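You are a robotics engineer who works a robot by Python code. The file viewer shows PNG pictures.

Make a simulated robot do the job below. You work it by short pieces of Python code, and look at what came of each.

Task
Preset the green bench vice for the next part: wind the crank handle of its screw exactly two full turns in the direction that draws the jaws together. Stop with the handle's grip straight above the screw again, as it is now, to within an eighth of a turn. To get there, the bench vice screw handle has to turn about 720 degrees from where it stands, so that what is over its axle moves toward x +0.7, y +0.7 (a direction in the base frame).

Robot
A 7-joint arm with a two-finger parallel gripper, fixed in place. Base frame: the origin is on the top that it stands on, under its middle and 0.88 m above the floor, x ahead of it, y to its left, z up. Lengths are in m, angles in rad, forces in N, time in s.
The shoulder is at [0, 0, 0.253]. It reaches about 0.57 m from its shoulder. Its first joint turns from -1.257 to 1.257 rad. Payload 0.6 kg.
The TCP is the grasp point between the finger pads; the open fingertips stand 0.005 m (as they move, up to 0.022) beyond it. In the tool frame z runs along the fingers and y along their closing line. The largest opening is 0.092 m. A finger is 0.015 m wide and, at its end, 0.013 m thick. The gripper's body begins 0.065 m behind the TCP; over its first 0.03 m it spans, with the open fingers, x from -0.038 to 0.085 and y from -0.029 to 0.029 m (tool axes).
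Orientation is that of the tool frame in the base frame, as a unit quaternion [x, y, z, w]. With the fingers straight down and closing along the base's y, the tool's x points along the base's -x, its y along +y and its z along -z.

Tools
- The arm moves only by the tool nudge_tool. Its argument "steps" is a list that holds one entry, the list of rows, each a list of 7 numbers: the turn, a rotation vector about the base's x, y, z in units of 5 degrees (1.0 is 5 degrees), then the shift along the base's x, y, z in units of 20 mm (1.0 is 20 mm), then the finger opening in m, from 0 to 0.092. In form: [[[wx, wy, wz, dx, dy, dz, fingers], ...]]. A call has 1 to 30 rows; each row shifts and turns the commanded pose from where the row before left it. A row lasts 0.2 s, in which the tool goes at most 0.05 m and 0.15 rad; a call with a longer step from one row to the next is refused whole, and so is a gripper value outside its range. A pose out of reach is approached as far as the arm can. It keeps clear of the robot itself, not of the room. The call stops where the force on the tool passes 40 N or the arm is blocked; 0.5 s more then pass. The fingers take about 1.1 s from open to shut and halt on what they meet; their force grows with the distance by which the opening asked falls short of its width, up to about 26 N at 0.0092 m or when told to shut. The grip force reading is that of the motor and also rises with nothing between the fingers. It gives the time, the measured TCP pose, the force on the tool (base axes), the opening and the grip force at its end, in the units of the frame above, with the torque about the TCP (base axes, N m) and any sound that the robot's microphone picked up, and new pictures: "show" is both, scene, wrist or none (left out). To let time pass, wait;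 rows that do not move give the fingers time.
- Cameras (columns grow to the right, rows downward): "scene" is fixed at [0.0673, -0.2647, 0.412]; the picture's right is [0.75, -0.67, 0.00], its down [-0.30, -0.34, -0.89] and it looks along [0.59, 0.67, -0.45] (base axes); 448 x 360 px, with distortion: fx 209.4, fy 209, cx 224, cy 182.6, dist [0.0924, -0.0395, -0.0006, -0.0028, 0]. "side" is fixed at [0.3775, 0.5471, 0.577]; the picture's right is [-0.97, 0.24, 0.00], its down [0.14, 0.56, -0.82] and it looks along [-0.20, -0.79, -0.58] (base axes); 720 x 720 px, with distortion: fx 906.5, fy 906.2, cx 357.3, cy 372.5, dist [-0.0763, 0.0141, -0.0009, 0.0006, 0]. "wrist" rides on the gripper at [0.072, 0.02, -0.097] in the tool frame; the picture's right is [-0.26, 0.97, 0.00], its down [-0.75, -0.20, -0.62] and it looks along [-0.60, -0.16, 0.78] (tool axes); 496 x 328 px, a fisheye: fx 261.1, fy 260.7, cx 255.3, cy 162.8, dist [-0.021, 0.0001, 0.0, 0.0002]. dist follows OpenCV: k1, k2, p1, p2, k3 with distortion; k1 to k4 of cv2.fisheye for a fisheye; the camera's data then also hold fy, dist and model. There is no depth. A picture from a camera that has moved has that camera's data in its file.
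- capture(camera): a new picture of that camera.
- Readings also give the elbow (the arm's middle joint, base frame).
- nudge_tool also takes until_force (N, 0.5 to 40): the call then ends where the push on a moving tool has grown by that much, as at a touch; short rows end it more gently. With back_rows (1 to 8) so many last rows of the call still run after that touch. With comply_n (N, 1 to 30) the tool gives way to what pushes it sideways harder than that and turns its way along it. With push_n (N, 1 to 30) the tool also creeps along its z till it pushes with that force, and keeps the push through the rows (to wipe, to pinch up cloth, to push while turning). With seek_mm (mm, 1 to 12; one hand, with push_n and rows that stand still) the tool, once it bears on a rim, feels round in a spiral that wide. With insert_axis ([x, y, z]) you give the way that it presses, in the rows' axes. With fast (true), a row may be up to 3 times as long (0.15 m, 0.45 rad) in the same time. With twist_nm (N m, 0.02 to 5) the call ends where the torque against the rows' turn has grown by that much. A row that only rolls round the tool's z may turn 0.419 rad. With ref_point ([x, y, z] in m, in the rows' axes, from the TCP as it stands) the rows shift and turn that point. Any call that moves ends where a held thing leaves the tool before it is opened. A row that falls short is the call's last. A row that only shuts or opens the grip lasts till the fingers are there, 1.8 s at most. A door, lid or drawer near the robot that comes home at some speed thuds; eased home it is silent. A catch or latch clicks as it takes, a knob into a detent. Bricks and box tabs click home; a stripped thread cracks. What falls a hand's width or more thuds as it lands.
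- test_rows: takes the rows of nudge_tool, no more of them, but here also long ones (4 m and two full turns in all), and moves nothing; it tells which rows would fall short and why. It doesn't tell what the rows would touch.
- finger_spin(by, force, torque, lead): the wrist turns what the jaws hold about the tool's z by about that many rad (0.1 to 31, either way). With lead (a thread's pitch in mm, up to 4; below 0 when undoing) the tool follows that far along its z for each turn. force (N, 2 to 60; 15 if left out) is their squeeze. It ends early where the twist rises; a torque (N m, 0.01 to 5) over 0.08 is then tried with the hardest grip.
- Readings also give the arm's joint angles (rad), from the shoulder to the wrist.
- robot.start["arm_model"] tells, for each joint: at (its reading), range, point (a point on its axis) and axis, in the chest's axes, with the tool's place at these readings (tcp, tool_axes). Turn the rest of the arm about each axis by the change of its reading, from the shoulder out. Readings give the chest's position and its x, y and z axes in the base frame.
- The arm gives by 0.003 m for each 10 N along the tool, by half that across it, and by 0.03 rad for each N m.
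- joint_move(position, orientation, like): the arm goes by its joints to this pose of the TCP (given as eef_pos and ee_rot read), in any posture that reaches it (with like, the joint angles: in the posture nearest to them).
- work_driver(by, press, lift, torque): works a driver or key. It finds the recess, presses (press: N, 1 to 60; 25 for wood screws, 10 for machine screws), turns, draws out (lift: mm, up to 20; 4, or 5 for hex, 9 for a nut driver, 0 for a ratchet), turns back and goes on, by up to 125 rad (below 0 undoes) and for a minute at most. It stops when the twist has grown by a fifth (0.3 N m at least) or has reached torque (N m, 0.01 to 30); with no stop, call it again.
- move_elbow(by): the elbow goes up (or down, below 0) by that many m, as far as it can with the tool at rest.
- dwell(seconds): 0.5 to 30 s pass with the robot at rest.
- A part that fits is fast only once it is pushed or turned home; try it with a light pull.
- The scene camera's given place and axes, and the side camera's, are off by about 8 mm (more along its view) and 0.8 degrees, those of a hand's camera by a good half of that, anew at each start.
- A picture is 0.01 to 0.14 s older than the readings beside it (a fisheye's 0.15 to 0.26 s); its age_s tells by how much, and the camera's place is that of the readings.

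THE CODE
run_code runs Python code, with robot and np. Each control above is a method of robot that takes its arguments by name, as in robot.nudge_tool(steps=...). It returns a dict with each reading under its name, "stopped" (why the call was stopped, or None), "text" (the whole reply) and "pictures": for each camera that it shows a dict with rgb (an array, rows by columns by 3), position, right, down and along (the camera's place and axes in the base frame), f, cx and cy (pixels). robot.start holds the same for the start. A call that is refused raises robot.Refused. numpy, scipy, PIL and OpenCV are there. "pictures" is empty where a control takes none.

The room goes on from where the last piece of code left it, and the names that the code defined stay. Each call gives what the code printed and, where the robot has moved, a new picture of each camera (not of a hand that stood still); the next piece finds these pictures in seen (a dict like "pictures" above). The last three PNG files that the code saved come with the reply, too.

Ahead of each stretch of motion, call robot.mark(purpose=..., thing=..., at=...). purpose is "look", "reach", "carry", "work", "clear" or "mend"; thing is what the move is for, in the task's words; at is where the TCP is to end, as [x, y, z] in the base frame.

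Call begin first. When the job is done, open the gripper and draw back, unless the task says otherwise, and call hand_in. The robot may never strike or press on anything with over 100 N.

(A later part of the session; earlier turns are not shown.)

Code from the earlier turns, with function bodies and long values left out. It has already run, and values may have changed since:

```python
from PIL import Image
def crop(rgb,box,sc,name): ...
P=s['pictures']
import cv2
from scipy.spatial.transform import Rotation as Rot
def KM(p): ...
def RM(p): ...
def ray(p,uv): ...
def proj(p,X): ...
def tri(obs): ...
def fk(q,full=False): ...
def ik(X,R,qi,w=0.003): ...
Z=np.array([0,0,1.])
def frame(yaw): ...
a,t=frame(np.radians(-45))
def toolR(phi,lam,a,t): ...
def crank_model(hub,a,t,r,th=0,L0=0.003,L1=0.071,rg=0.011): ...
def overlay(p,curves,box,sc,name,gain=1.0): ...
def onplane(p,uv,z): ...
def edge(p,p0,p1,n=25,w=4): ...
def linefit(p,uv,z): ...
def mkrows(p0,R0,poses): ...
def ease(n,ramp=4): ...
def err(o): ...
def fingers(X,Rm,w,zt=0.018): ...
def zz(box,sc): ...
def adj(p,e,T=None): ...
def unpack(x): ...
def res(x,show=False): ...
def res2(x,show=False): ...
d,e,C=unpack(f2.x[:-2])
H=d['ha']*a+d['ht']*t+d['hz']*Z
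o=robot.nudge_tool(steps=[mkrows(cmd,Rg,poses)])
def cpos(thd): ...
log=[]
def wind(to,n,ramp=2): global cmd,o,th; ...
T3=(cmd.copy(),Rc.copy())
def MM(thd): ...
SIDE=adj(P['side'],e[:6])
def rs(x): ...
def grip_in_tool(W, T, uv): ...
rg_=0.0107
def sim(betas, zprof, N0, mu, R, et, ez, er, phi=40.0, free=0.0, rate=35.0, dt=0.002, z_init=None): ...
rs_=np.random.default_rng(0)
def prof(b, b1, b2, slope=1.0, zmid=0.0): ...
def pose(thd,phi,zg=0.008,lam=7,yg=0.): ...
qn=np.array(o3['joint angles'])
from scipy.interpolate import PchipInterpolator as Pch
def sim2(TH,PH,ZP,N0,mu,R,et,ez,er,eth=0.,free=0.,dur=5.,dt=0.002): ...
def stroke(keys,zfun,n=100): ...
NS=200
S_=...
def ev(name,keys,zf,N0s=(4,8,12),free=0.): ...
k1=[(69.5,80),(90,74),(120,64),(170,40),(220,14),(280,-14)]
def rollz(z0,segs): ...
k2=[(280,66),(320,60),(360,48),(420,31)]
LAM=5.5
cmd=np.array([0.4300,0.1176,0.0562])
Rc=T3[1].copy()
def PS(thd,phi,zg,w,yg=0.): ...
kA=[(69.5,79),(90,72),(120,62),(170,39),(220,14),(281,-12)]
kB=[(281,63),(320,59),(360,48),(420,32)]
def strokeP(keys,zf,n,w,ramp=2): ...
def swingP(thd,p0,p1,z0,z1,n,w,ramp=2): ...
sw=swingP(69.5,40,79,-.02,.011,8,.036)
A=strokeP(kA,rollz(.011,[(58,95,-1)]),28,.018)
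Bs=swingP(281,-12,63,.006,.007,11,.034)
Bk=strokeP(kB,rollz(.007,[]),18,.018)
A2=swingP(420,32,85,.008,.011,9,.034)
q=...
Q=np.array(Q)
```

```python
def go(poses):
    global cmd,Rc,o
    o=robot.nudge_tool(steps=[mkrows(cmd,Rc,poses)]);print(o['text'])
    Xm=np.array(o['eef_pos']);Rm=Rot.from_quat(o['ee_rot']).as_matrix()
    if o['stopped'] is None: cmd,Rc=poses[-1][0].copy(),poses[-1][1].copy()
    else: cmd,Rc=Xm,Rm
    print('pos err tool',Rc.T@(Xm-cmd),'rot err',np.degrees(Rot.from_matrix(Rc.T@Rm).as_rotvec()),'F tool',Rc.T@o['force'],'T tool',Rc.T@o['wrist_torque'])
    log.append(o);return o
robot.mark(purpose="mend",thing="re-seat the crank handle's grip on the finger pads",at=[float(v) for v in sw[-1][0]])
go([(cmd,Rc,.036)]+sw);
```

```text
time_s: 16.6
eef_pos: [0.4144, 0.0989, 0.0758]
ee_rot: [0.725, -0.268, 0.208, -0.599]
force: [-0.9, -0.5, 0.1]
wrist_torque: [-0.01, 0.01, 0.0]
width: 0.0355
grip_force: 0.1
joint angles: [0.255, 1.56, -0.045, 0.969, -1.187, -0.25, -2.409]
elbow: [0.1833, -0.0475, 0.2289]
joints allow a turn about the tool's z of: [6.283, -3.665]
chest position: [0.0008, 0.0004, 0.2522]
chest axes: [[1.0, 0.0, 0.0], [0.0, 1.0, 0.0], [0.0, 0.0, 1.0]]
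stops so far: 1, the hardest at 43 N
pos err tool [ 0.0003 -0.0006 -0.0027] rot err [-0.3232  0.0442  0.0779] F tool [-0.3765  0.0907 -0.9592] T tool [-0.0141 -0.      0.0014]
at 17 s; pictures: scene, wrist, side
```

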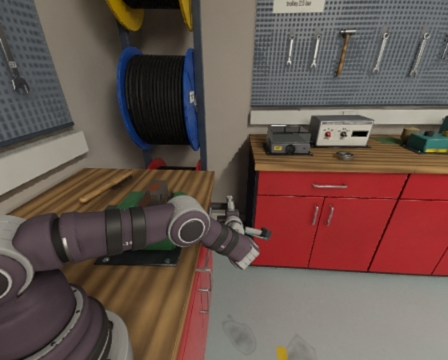

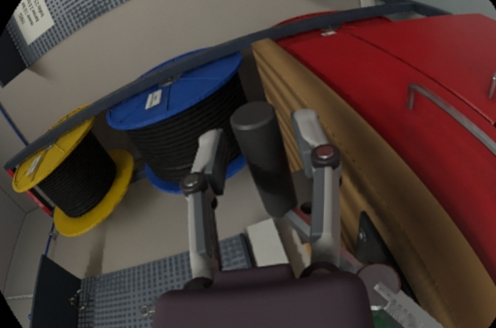

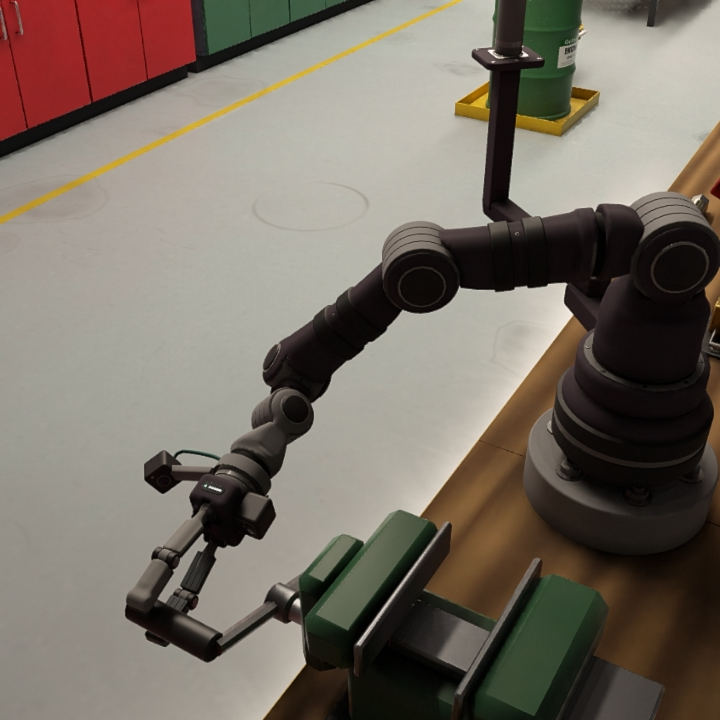

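```python
def wcam(o):
    T=(np.array(o['eef_pos']),Rot.from_quat(o['ee_rot']).as_matrix())
    return adj(robot.capture(camera='wrist')['pictures']['wrist'],e[12:18],T),T
def fitgrip(W,T,y0,z0):
    # fit the outline of the grip (both flanks and the end rim) for its place in the tool frame
    img=cv2.GaussianBlur(W['rgb'].astype(np.float32),(0,0),0.8)
    gm=np.sqrt((cv2.Sobel(img,cv2.CV_32F,1,0)**2+cv2.Sobel(img,cv2.CV_32F,0,1)**2).sum(2));gm=np.minimum(gm,120).astype(np.float32)
    ang=np.linspace(0,2*np.pi,48,endpoint=False)[:,None];circ=np.cos(ang)*Z+np.sin(ang)*t;best=None
    for y in y0+np.arange(-.008,.0081,.0004):
        for z in z0+np.arange(-.010,.0101,.0004):
            X=T[0]+T[1]@[0,y,z];E=X+a*(H@a+d['L1']-X@a)
            v=W['position']-E;v-=a*(v@a);n=np.cross(a,v);n/=np.linalg.norm(n)
            pts_=np.r_[E+0.0105*circ,[E+sg*0.0107*n-k*a for sg in(1,-1) for k in np.arange(.003,.065,.005)]]
            uv=proj(W,pts_).astype(np.float32);sc=cv2.remap(gm,uv[None,:,0].copy(),uv[None,:,1].copy(),cv2.INTER_LINEAR).mean()
            if best is None or sc>best[0]:best=(sc,y,z,E,uv)
    sc,y,z,E,uv=best
    print('grip in tool y %.4f z %.4f'%(y,z),'angle %.1f radius %.4f'%(np.degrees(np.arctan2((E-H)@t,(E-H)@Z))%360,np.hypot((E-H)@t,(E-H)@Z)))
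    ang=np.linspace(0,2*np.pi,48)[:,None];circ=np.cos(ang)*Z+np.sin(ang)*t
    overlay(W,[E+0.0107*circ,E-0.07*a+0.0107*circ],(165,70,385,250),5,'a.png',1.4)
    return y,z,E
W,T=wcam(o);y,z,E=fitgrip(W,T,0,.012)
overlay(adj(seen['side'],e[:6]),MM(70),(100,530,330,690),5,'b.png',1.9)
print(T[1].T@(fk(np.array(o['joint angles']))[0]-cmd))
```

```text
grip in tool y -0.0008 z 0.0132 angle 68.2 radius 0.0807
[ 0.0009 -0.0007 -0.0007]
at 17 s; pictures: a.png, b.png
```

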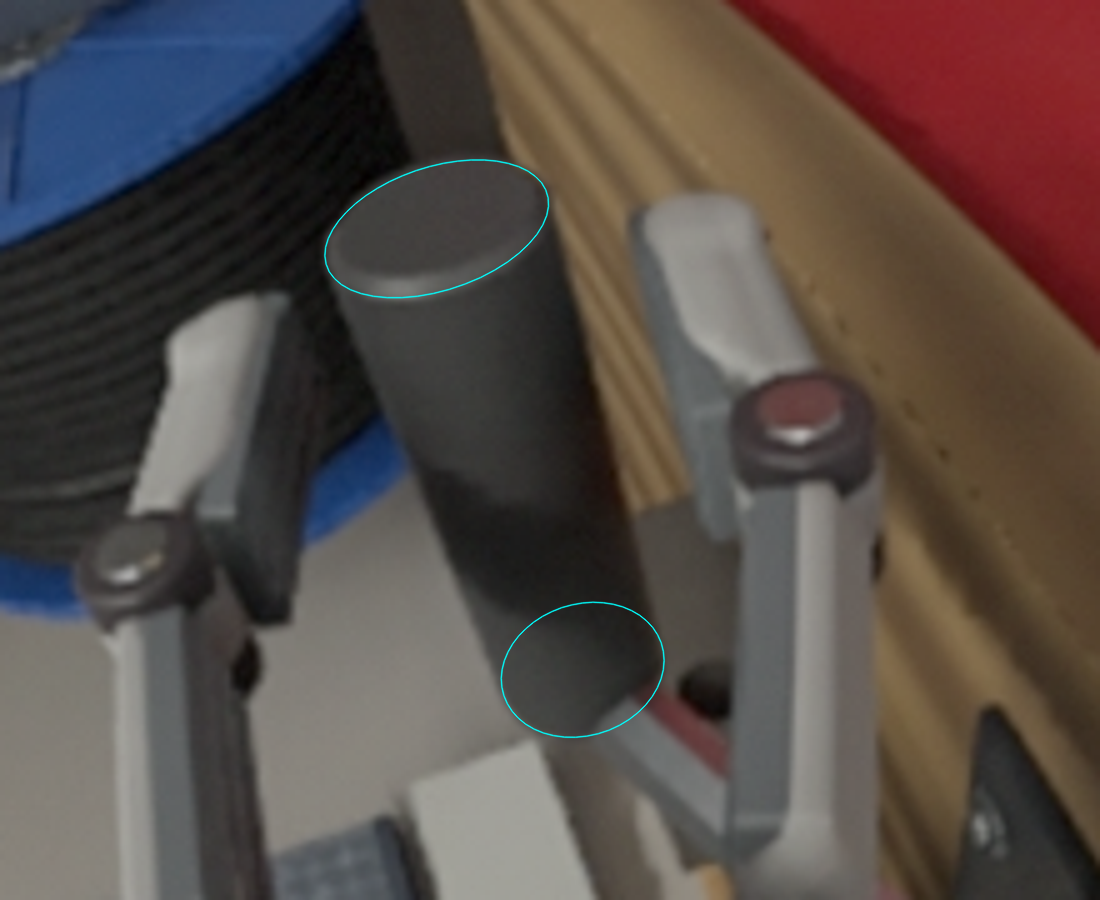

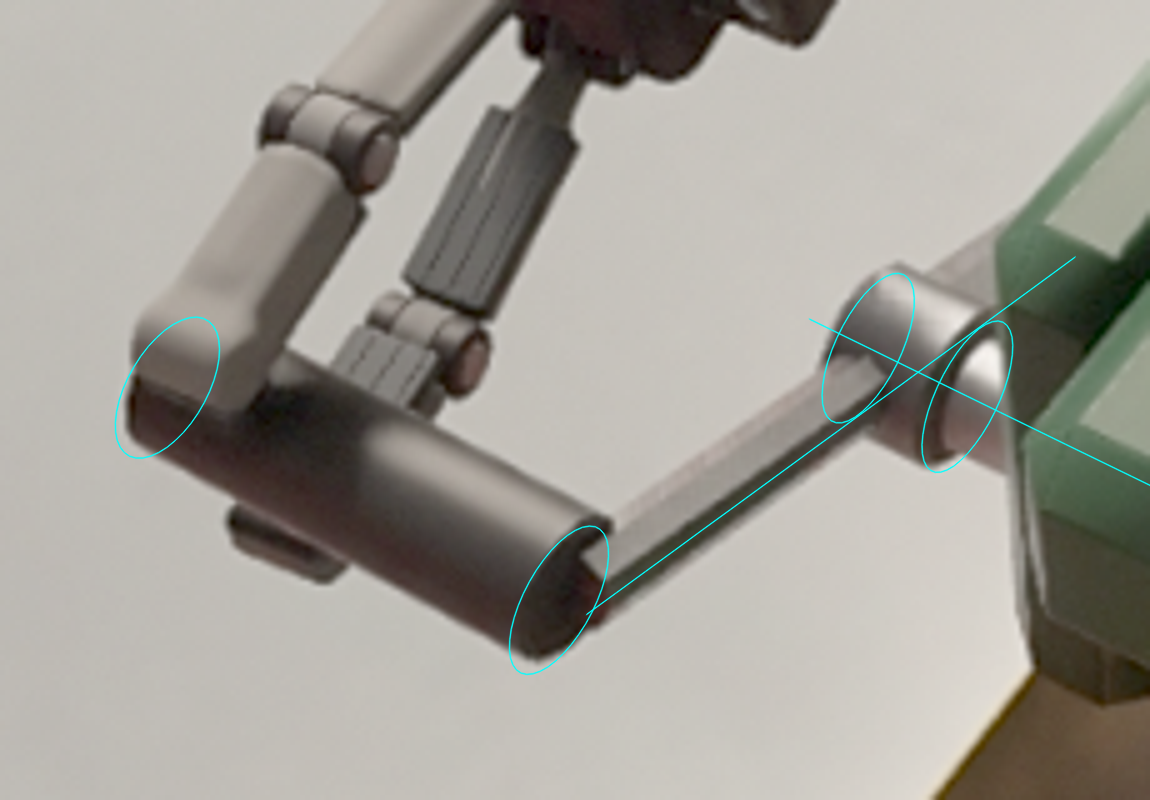

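```python
def strokeS(keys,zf,a0,a1,n,w,ramp=2):
    keys=np.array(keys,float);f_=Pch(keys[:,0],keys[:,1]);out=[]
    for k in ease(n,ramp):
        thd=a0+(a1-a0)*k;ph=float(f_(thd));out.append(PS(thd,ph,float(zf(thd+ph-90)),w))
    return out
zA=rollz(.011,[(58,90,-1)])
ps=strokeS(kA,zA,69.5,170,16,.018)
robot.mark(purpose="work",thing="the vice's crank handle: wind on to draw the jaws together",at=[float(v) for v in PS(281,-12,.005,0)[0]])
go([(cmd,Rc,.018)]+ps)
W,T=wcam(o);y,z,E=fitgrip(W,T,0,.005)
```

```text
time_s: 21.1
eef_pos: [0.3771, 0.0632, -0.03]
ee_rot: [0.877, -0.346, 0.085, -0.323]
force: [1.1, 2.5, -1.0]
wrist_torque: [0.0, 0.01, 0.01]
width: 0.0207
grip_force: 6.8
joint angles: [0.075, 1.473, -0.243, 1.066, -0.794, 0.089, -2.15]
elbow: [0.1913, -0.0204, 0.2487]
joints allow a turn about the tool's z of: [6.283, -2.094]
chest position: [0.0008, 0.0004, 0.2522]
chest axes: [[1.0, 0.0, 0.0], [0.0, 1.0, 0.0], [0.0, 0.0, 1.0]]
stops so far: 1, the hardest at 43 N
pos err tool [-0.0001 -0.0001 -0.0008] rot err [-0.3094  0.0197  0.0161] F tool [-0.7574 -1.349   2.4631] T tool [-0.0074 -0.0118 -0.0026]
grip in tool y -0.0016 z 0.0054 angle 169.1 radius 0.0787
at 21 s; pictures: scene, wrist, side, a.png
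```

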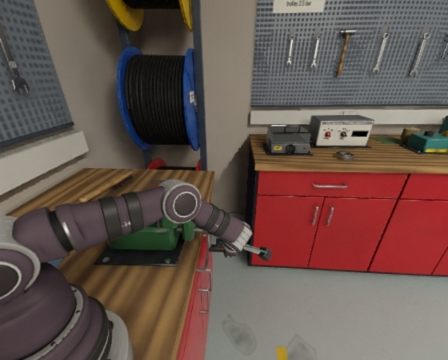

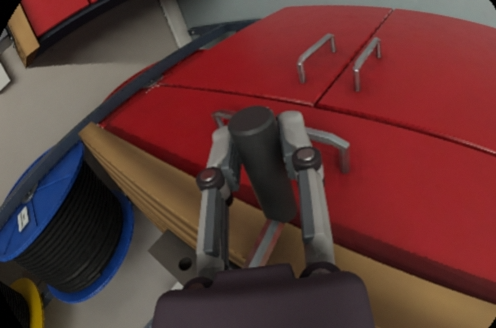

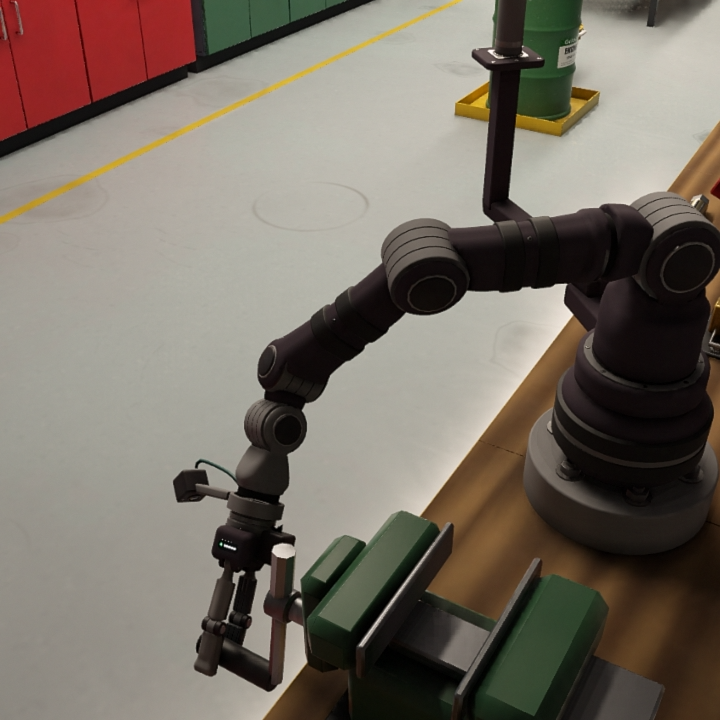

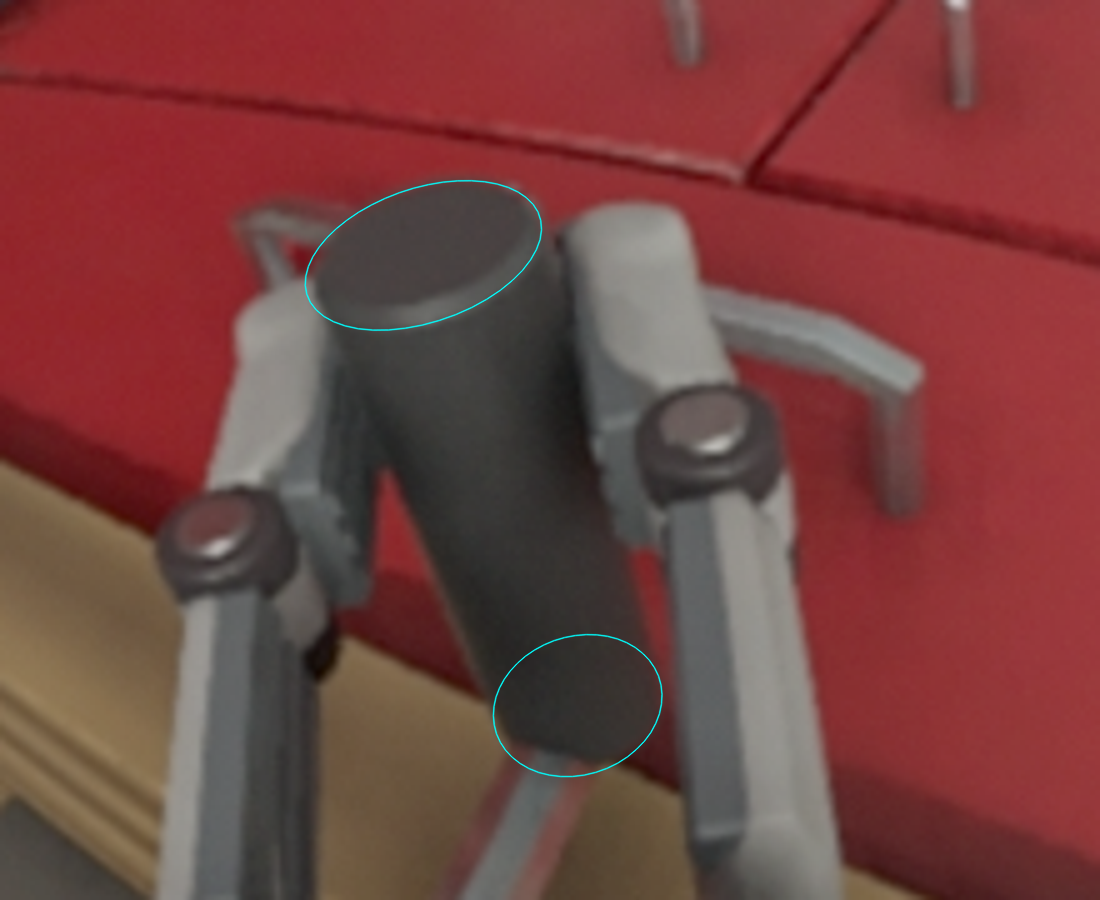

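```python
ps=strokeS(kA,zA,170,281,16,.018)
go(ps)
W,T=wcam(o);y,z,E=fitgrip(W,T,0,.007)
```

```text
time_s: 24.8
eef_pos: [0.3147, 0.0003, 0.0643]
ee_rot: [0.916, -0.385, -0.082, 0.079]
force: [-0.7, 0.8, -2.5]
wrist_torque: [-0.02, -0.02, 0.06]
width: 0.021
grip_force: 6.8
joint angles: [-0.101, 1.147, -0.311, 0.916, -0.642, 1.253, -1.806]
elbow: [0.1804, 0.0105, 0.312]
joints allow a turn about the tool's z of: [6.283, -1.745]
chest position: [0.0008, 0.0004, 0.2522]
chest axes: [[1.0, 0.0, 0.0], [0.0, 1.0, 0.0], [0.0, 0.0, 1.0]]
stops so far: 1, the hardest at 43 N
pos err tool [0.0004 0.0004 0.0005] rot err [0.0095 0.2487 0.0418] F tool [-0.8228 -0.5889  2.5211] T tool [-0.0051  0.0401 -0.0526]
grip in tool y -0.0020 z 0.0066 angle 279.8 radius 0.0789
at 25 s; pictures: scene, wrist, side, a.png
```

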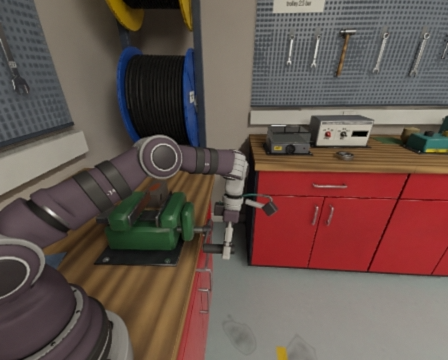

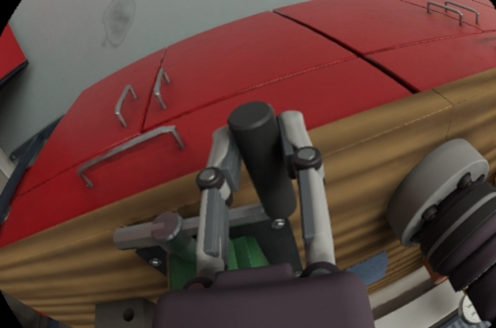

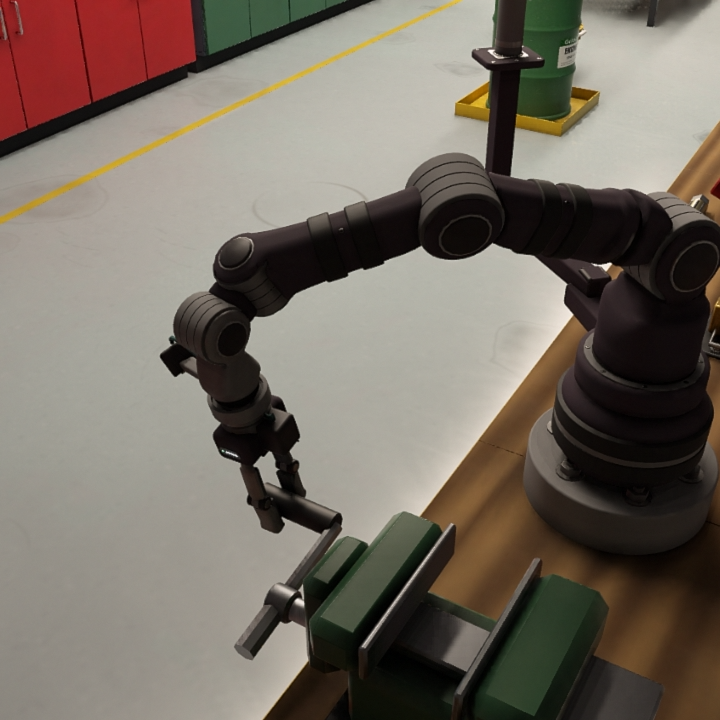

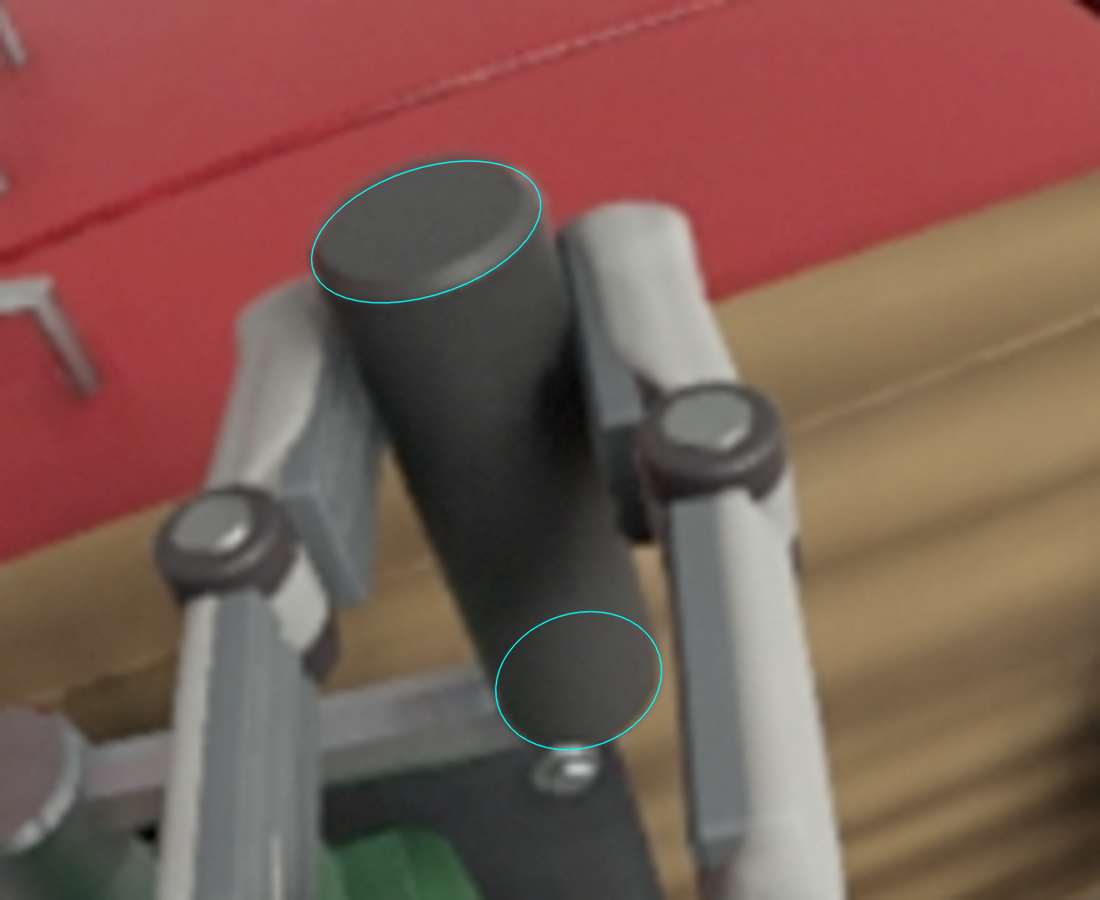

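```python
ps=[PS(281+(295-281)*k,-12+(8+12)*k,0.0055+0.0032*k,.018) for k in ease(5,1)]
robot.mark(purpose="work",thing="the vice's crank handle: wind on to draw the jaws together",at=[float(v) for v in ps[-1][0]])
go(ps)
W,T=wcam(o);y,z,E=fitgrip(W,T,0,.009)
```

```text
time_s: 26.2
eef_pos: [0.3161, 0.0019, 0.0871]
ee_rot: [0.922, -0.379, -0.024, -0.077]
force: [-11.3, -3.2, 0.2]
wrist_torque: [-0.07, 0.21, 0.04]
width: 0.021
grip_force: 7.8
joint angles: [-0.098, 0.88, -0.48, 1.367, -0.801, 0.801, -1.955]
elbow: [0.1596, 0.0028, 0.3607]
joints allow a turn about the tool's z of: [6.283, -1.396]
chest position: [0.0008, 0.0004, 0.2522]
chest axes: [[1.0, 0.0, 0.0], [0.0, 1.0, 0.0], [0.0, 0.0, 1.0]]
stops so far: 1, the hardest at 43 N
pos err tool [-0.0002  0.0021 -0.0004] rot err [-0.88   -0.4266  0.1484] F tool [-5.8569 10.1254 -1.0686] T tool [-0.1996 -0.1036 -0.0067]
grip in tool y -0.0016 z 0.0126 angle 292.9 radius 0.0793
at 26 s; pictures: scene, wrist, side, a.png
```

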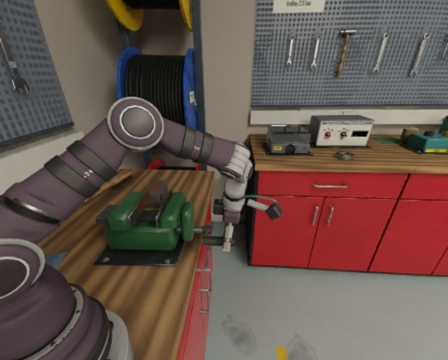

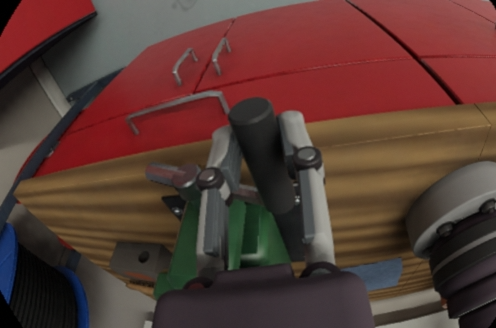

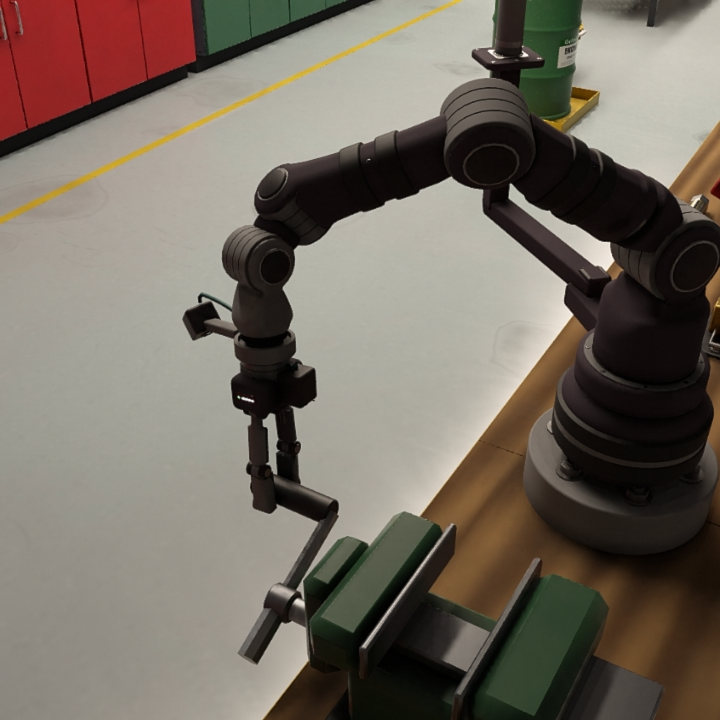

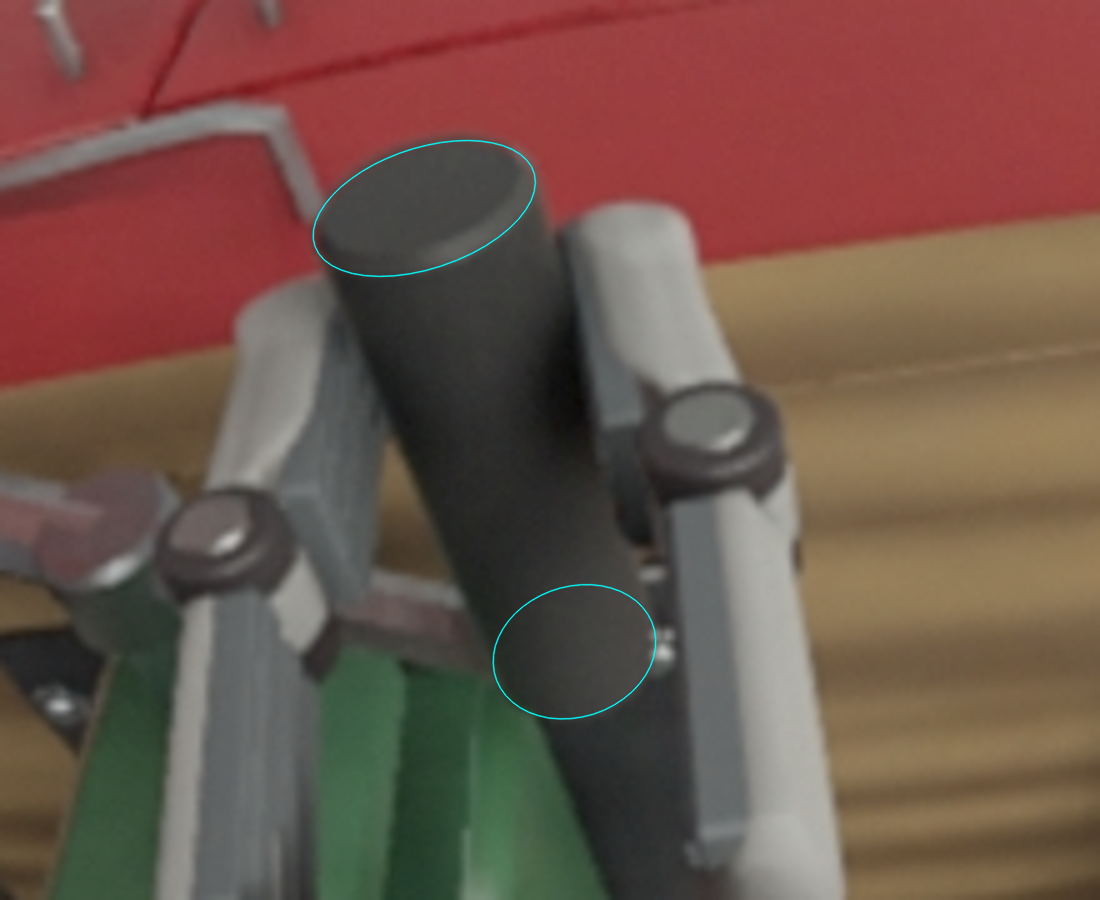

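```python
kB=[(293,62),(325,58),(360,48),(420,32)]
sw=swingP(293,8,62,.012,.006,8,.034,1)
ps=[(cmd,Rc,.034)]+sw+[(sw[-1][0],sw[-1][1],.018)]+strokeS(kB,rollz(.006,[(265,280,1)]),293,420,18,.018)
rw=np.array(mkrows(cmd,Rc,ps));print(len(ps),np.linalg.norm(rw[:,:3],axis=1).max()*5)
tt=robot.test_rows(steps=[rw.tolist()])['text'];print(tt)
if 'every row' in tt:
    robot.mark(purpose="work",thing="the vice's crank handle: wind on over the top into the second turn",at=[float(v) for v in ps[-1][0]])
    go(ps)
    W,T=wcam(o);y,z,E=fitgrip(W,T,0,.007)
```

```text
28 7.714285714285719
every row is in reach
time_s: 33.9
eef_pos: [0.4146, 0.0995, 0.0948]
ee_rot: [0.894, -0.355, 0.062, -0.267]
force: [-6.1, -2.7, -0.9]
wrist_torque: [-0.08, 0.1, 0.01]
width: 0.021
grip_force: 7.6
joint angles: [0.016, 1.178, -0.014, 0.819, -0.634, 0.703, -1.88]
elbow: [0.1843, -0.0017, 0.3043]
joints allow a turn about the tool's z of: [6.283, -1.571]
chest position: [0.0008, 0.0004, 0.2522]
chest axes: [[1.0, 0.0, 0.0], [0.0, 1.0, 0.0], [0.0, 0.0, 1.0]]
stops so far: 1, the hardest at 43 N
pos err tool [ 0.0001  0.0006 -0.0036] rot err [-0.5996  0.1069 -0.111 ] F tool [-2.636   5.7539 -2.2921] T tool [-0.1268 -0.0173  0.0112]
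grip in tool y -0.0016 z 0.0086 angle 57.1 radius 0.0814
at 34 s; pictures: scene, wrist, side, a.png
```

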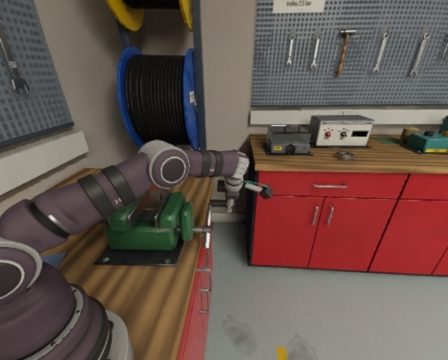

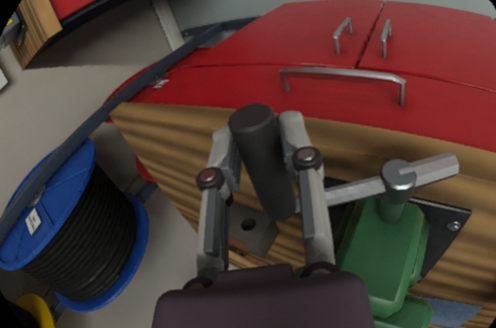

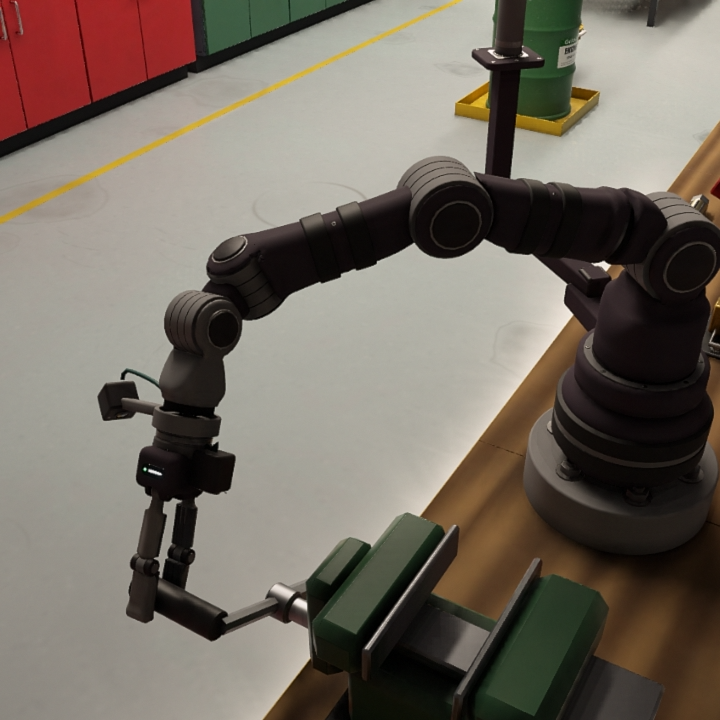

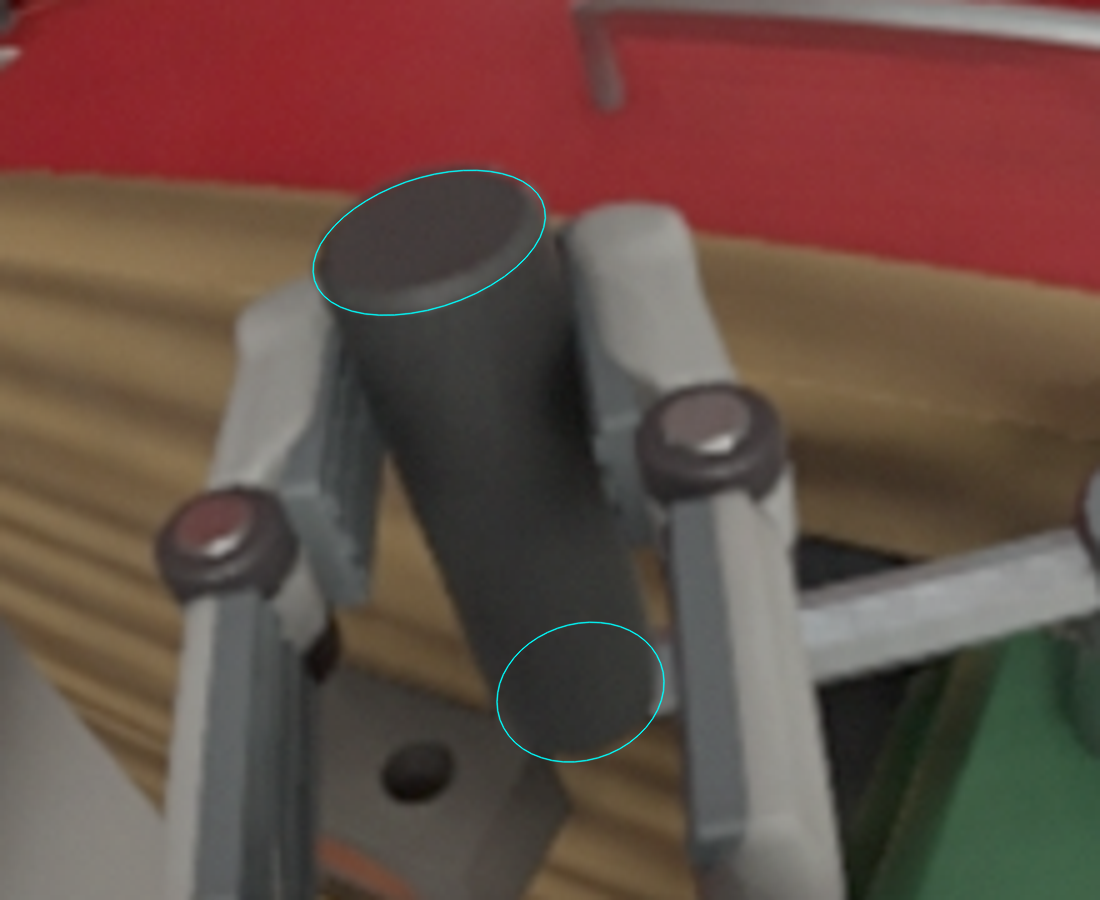

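```python
kA2=[(418,84),(450,73),(480,62),(530,39),(580,14),(641,-12)]
zA2=rollz(.012,[(412,450,-1)])
sw=swingP(418,32,84,.008,.012,8,.034,1)
p1=[(cmd,Rc,.034)]+sw+[(sw[-1][0],sw[-1][1],.018)]
p2=strokeS(kA2,zA2,418,641,30,.018)
tt=robot.test_rows(steps=[mkrows(cmd,Rc,sw+p2[1::2])])['text'];print(tt)
if 'every row' in tt:
    robot.mark(purpose="work",thing="the vice's crank handle: wind the second turn",at=[float(v) for v in p2[-1][0]])
    go(p1)
    W,T=wcam(o);y,z,E=fitgrip(W,T,0,.011)
    if o['stopped'] is None and .007<z<.016 and o['width']>.019 and np.linalg.norm(o['force'])<15:
        go(p2)
        W,T=wcam(o);y,z,E=fitgrip(W,T,0,.007)
```

```text
every row is in reach
time_s: 38.5
eef_pos: [0.4088, 0.0927, 0.0909]
ee_rot: [0.698, -0.256, 0.225, -0.63]
force: [0.3, -0.7, 0.7]
wrist_torque: [-0.02, -0.01, -0.06]
width: 0.0216
grip_force: 8.8
joint angles: [0.34, 1.578, 0.063, 1.019, -1.241, -0.211, -2.545]
elbow: [0.1806, -0.0599, 0.2307]
joints allow a turn about the tool's z of: [6.283, -0.873]
chest position: [0.0008, 0.0004, 0.2522]
chest axes: [[1.0, 0.0, 0.0], [0.0, 1.0, 0.0], [0.0, 0.0, 1.0]]
stops so far: 1, the hardest at 43 N
pos err tool [ 0.0006 -0.0023 -0.0029] rot err [-0.0627  0.3239 -0.0559] F tool [ 0.6699 -0.6666 -0.4206] T tool [-0.0085  0.0619 -0.0141]
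grip in tool y -0.0008 z 0.0142 angle 55.7 radius 0.0819
time_s: 45.0
eef_pos: [0.3152, 0.0008, 0.0647]
ee_rot: [0.915, -0.386, -0.084, 0.081]
force: [2.5, 2.7, -1.1]
wrist_torque: [0.01, -0.08, -0.02]
width: 0.0212
grip_force: 8.4
joint angles: [-0.096, 1.134, -0.262, 0.934, -0.515, 1.269, -1.908]
elbow: [0.1803, 0.0115, 0.3166]
joints allow a turn about the tool's z of: [6.283, -1.745]
chest position: [0.0008, 0.0004, 0.2522]
chest axes: [[1.0, 0.0, 0.0], [0.0, 1.0, 0.0], [0.0, 0.0, 1.0]]
stops so far: 1, the hardest at 43 N
pos err tool [ 0.0003 -0.0002 -0.0002] rot err [-0.2879  0.1085  0.1922] F tool [-0.1109 -3.8253  0.3236] T tool [0.0662 0.0443 0.0236]
grip in tool y 0.0008 z 0.0118 angle 276.6 radius 0.0814
at 45 s; pictures: scene, wrist, side, a.png
```

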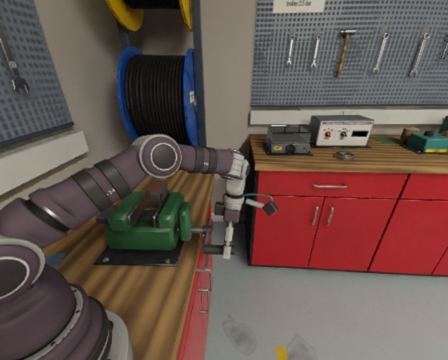

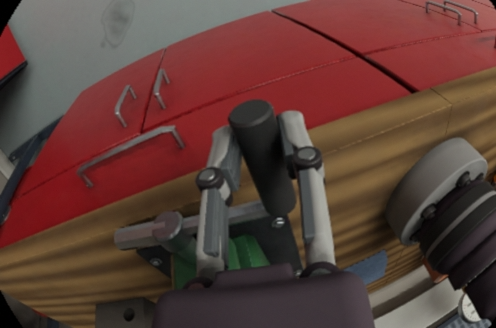

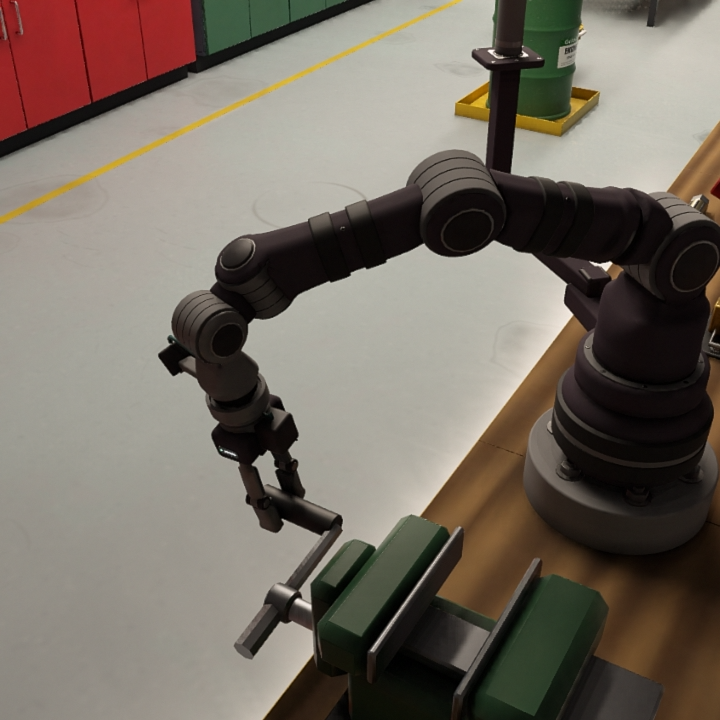

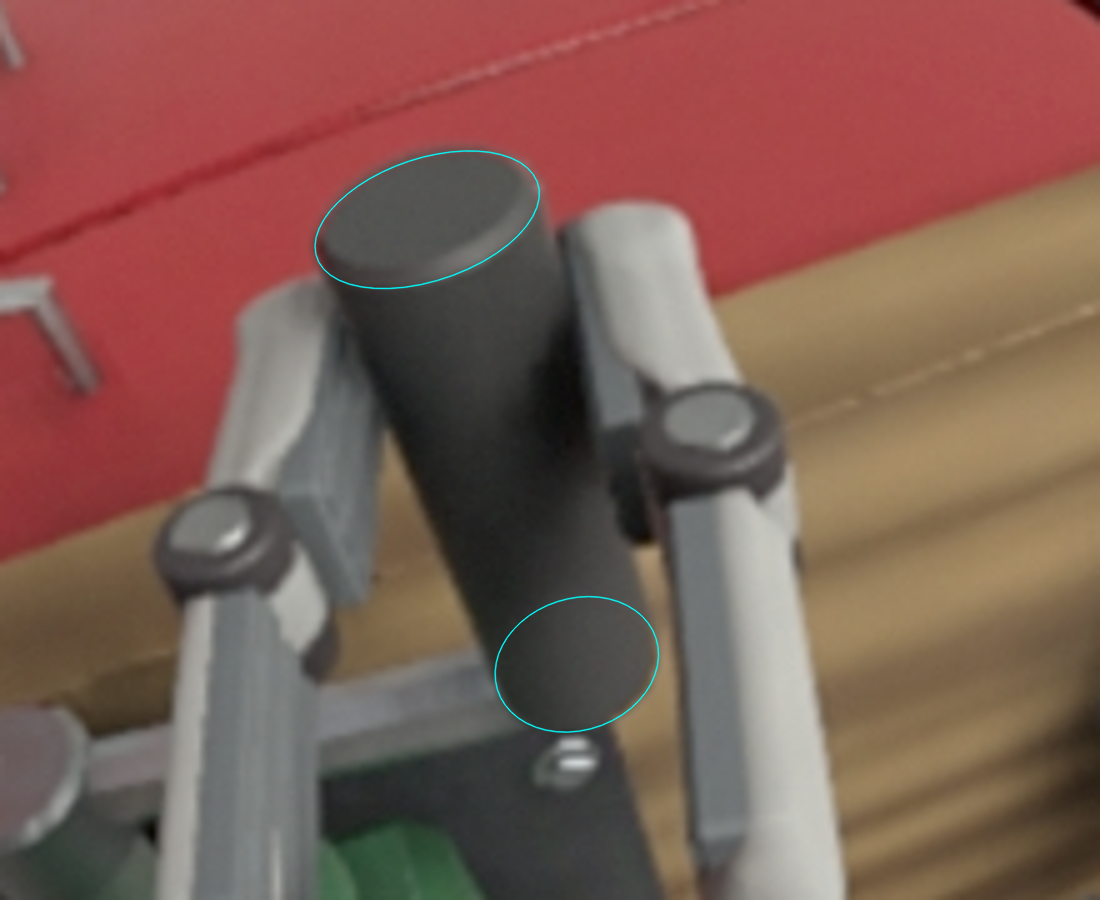

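```python
kE=[(638.5,62),(680,58),(721,48)]
sw=swingP(638.5,-12,62,.009,.005,11,.034,1)
ps=[(cmd,Rc,.034)]+sw+[(sw[-1][0],sw[-1][1],.018)]+strokeS(kE,rollz(.005,[(610.5,635,1)]),638.5,721,13,.018)
rw=np.array(mkrows(cmd,Rc,ps));print(len(ps),np.linalg.norm(rw[:,:3],axis=1).max()*5)
tt=robot.test_rows(steps=[rw.tolist()])['text'];print(tt)
if 'every row' in tt:
    robot.mark(purpose="work",thing="the vice's crank handle: finish the second turn with the grip straight above the screw",at=[float(v) for v in ps[-1][0]])
    go(ps)
    W,T=wcam(o);y,z,E=fitgrip(W,T,0,.009)
    overlay(adj(robot.capture(camera='side')['pictures']['side'],e[:6]),MM(0),(170,465,330,665),5,'b.png',1.5)
```

```text
26 7.400000000000003
every row is in reach
time_s: 51.9
eef_pos: [0.3631, 0.0526, 0.1329]
ee_rot: [0.852, -0.331, 0.115, -0.389]
force: [-3.1, -0.3, -2.7]
wrist_torque: [-0.05, 0.12, -0.02]
width: 0.0218
grip_force: 8.7
joint angles: [0.248, 0.792, -0.117, 1.611, -0.892, 0.239, -2.26]
elbow: [0.1448, -0.0385, 0.369]
joints allow a turn about the tool's z of: [6.283, -0.873]
chest position: [0.0008, 0.0004, 0.2522]
chest axes: [[1.0, 0.0, 0.0], [0.0, 1.0, 0.0], [0.0, 0.0, 1.0]]
stops so far: 1, the hardest at 43 N
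pos err tool [-0.0031 -0.0004 -0.0019] rot err [-0.368   0.0931 -0.1152] F tool [-1.9689  3.6152  0.2097] T tool [-0.1148 -0.0183  0.0615]
grip in tool y -0.0004 z 0.0110 angle 0.9 radius 0.0818
at 52 s; pictures: scene, wrist, side, a.png, b.png
```

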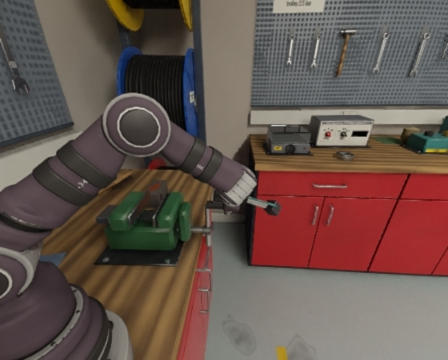

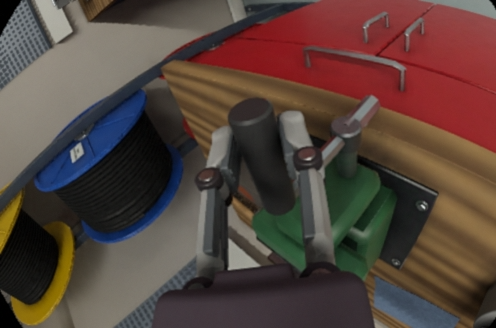

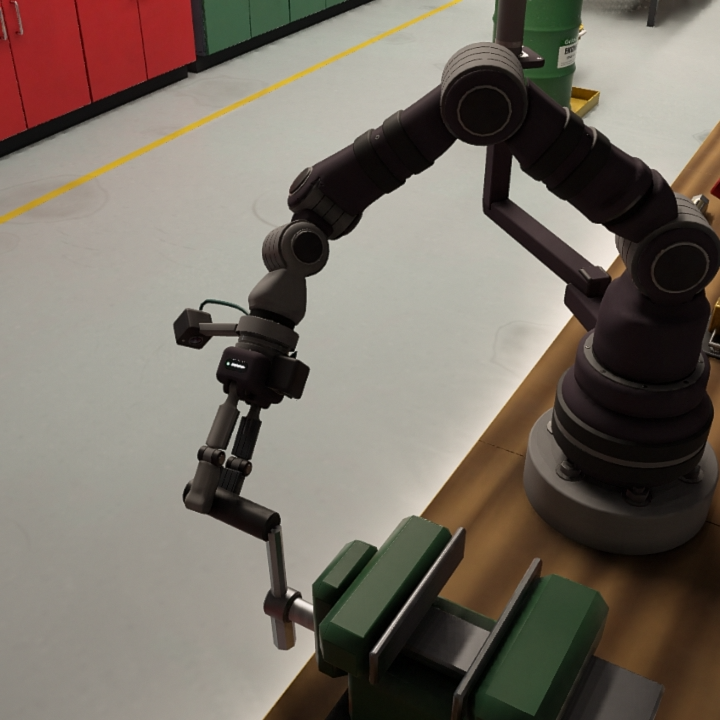

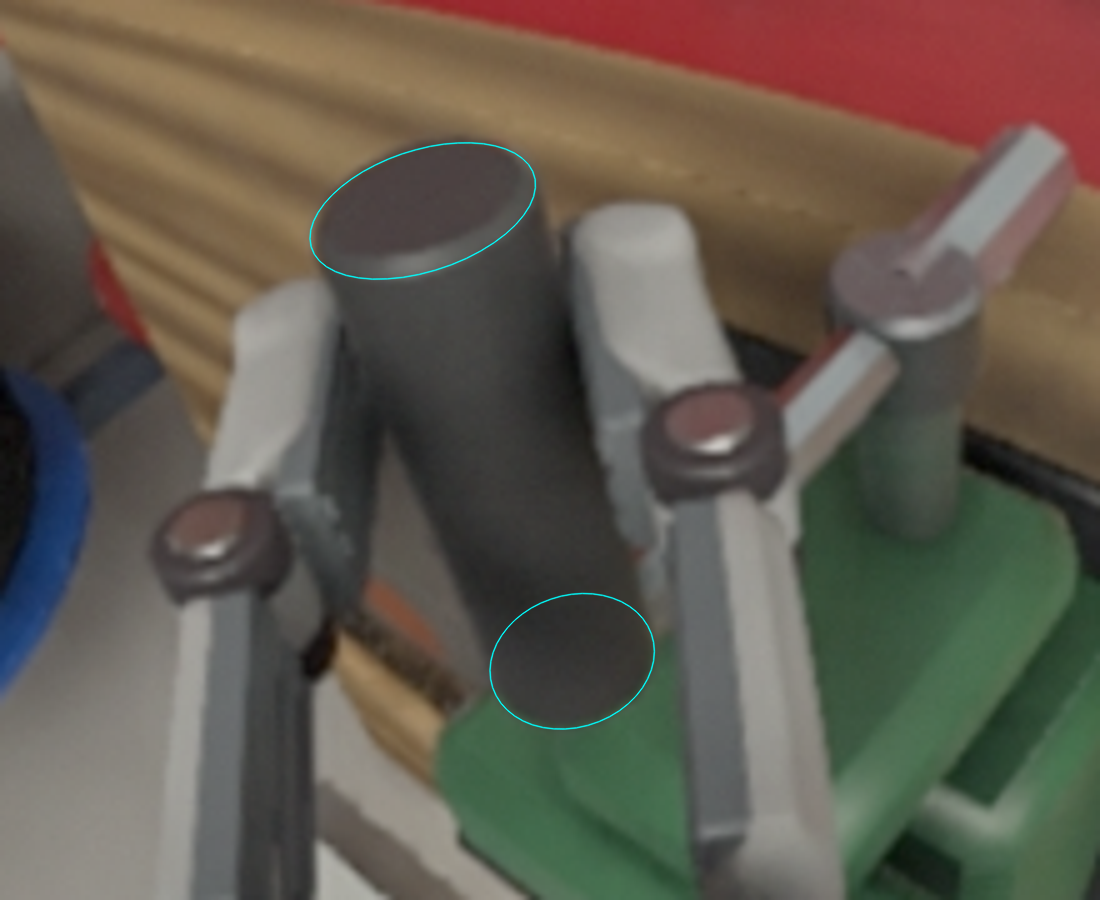

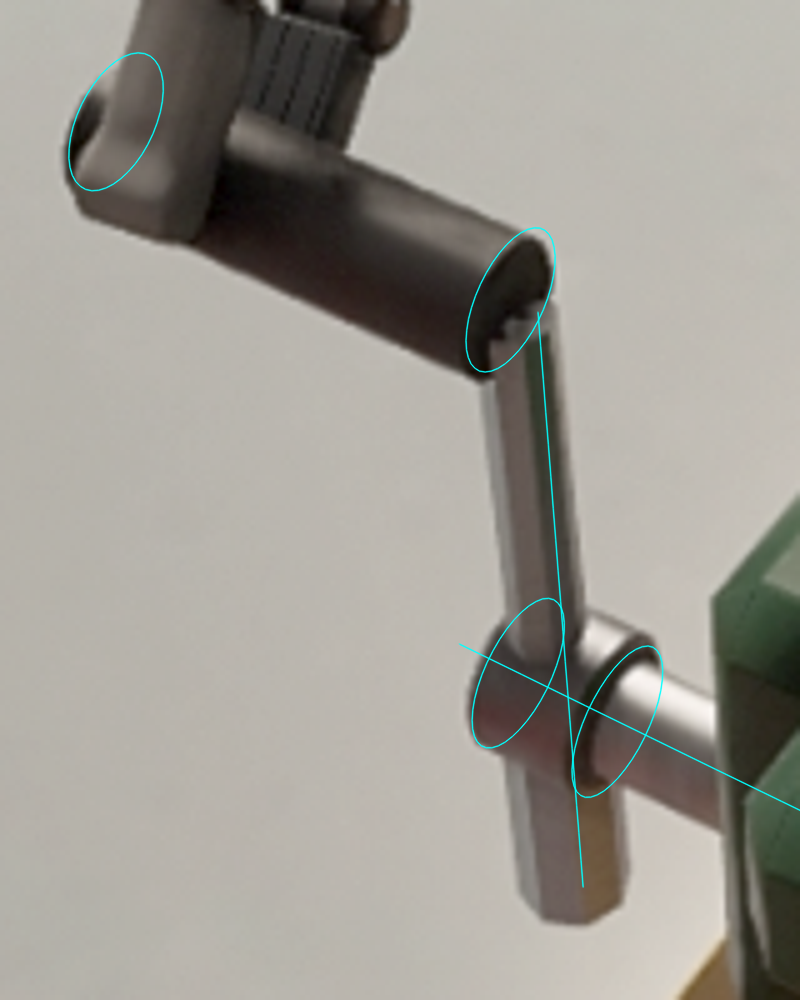

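```python
back=-Rc[:,2]
ps=[(cmd,Rc,.04)]+[(cmd+0.085*k*back+0.025*k*k*Z,Rc,min(.092,.04+.075*k)) for k in ease(8,2)]
tt=robot.test_rows(steps=[mkrows(cmd,Rc,ps)])['text'];print(tt)
if 'every row' in tt:
    robot.mark(purpose="clear",thing="the grip of the vice's crank handle",at=[float(v) for v in ps[-1][0]])
    go(ps)
    Sf=adj(robot.capture(camera='side')['pictures']['side'],e[:6])
    overlay(Sf,MM(0),(170,465,330,665),5,'a.png',1.5)
    b=(170,450,680,720)
    im=np.vstack([P['side']['rgb'][b[1]:b[3],b[0]:b[2]],Sf['rgb'][b[1]:b[3],b[0]:b[2]]])
    Image.fromarray((255*(im/255.)**(1/1.5)).astype(np.uint8)).resize((1020,1080),Image.BICUBIC).save('b.png')
    print('jaw moved (m, along the screw)',(onplane(Sf,(463,528),.1)-onplane(SIDE,(446,522),.1))@a)
```

```text
every row is in reach
time_s: 55.0
eef_pos: [0.3246, -0.0, 0.214]
ee_rot: [0.851, -0.332, 0.115, -0.389]
force: [-0.3, -0.4, 1.0]
wrist_torque: [-0.02, 0.0, 0.0]
width: 0.0918
grip_force: 0.1
joint angles: [0.463, 0.51, -0.166, 1.628, -1.147, 0.517, -2.142]
elbow: [0.0981, -0.0544, 0.4082]
joints allow a turn about the tool's z of: [5.411, -0.873]
chest position: [0.0008, 0.0004, 0.2522]
chest axes: [[1.0, 0.0, 0.0], [0.0, 1.0, 0.0], [0.0, 0.0, 1.0]]
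stops so far: 1, the hardest at 43 N
pos err tool [-0.0013  0.001  -0.0029] rot err [-0.3364  0.1513  0.0203] F tool [-0.029  -0.4119 -1.039 ] T tool [-0.0151  0.0095 -0.0091]
jaw moved (m, along the screw) -0.013458914026257101
at 55 s; pictures: scene, wrist, side, a.png, b.png
```

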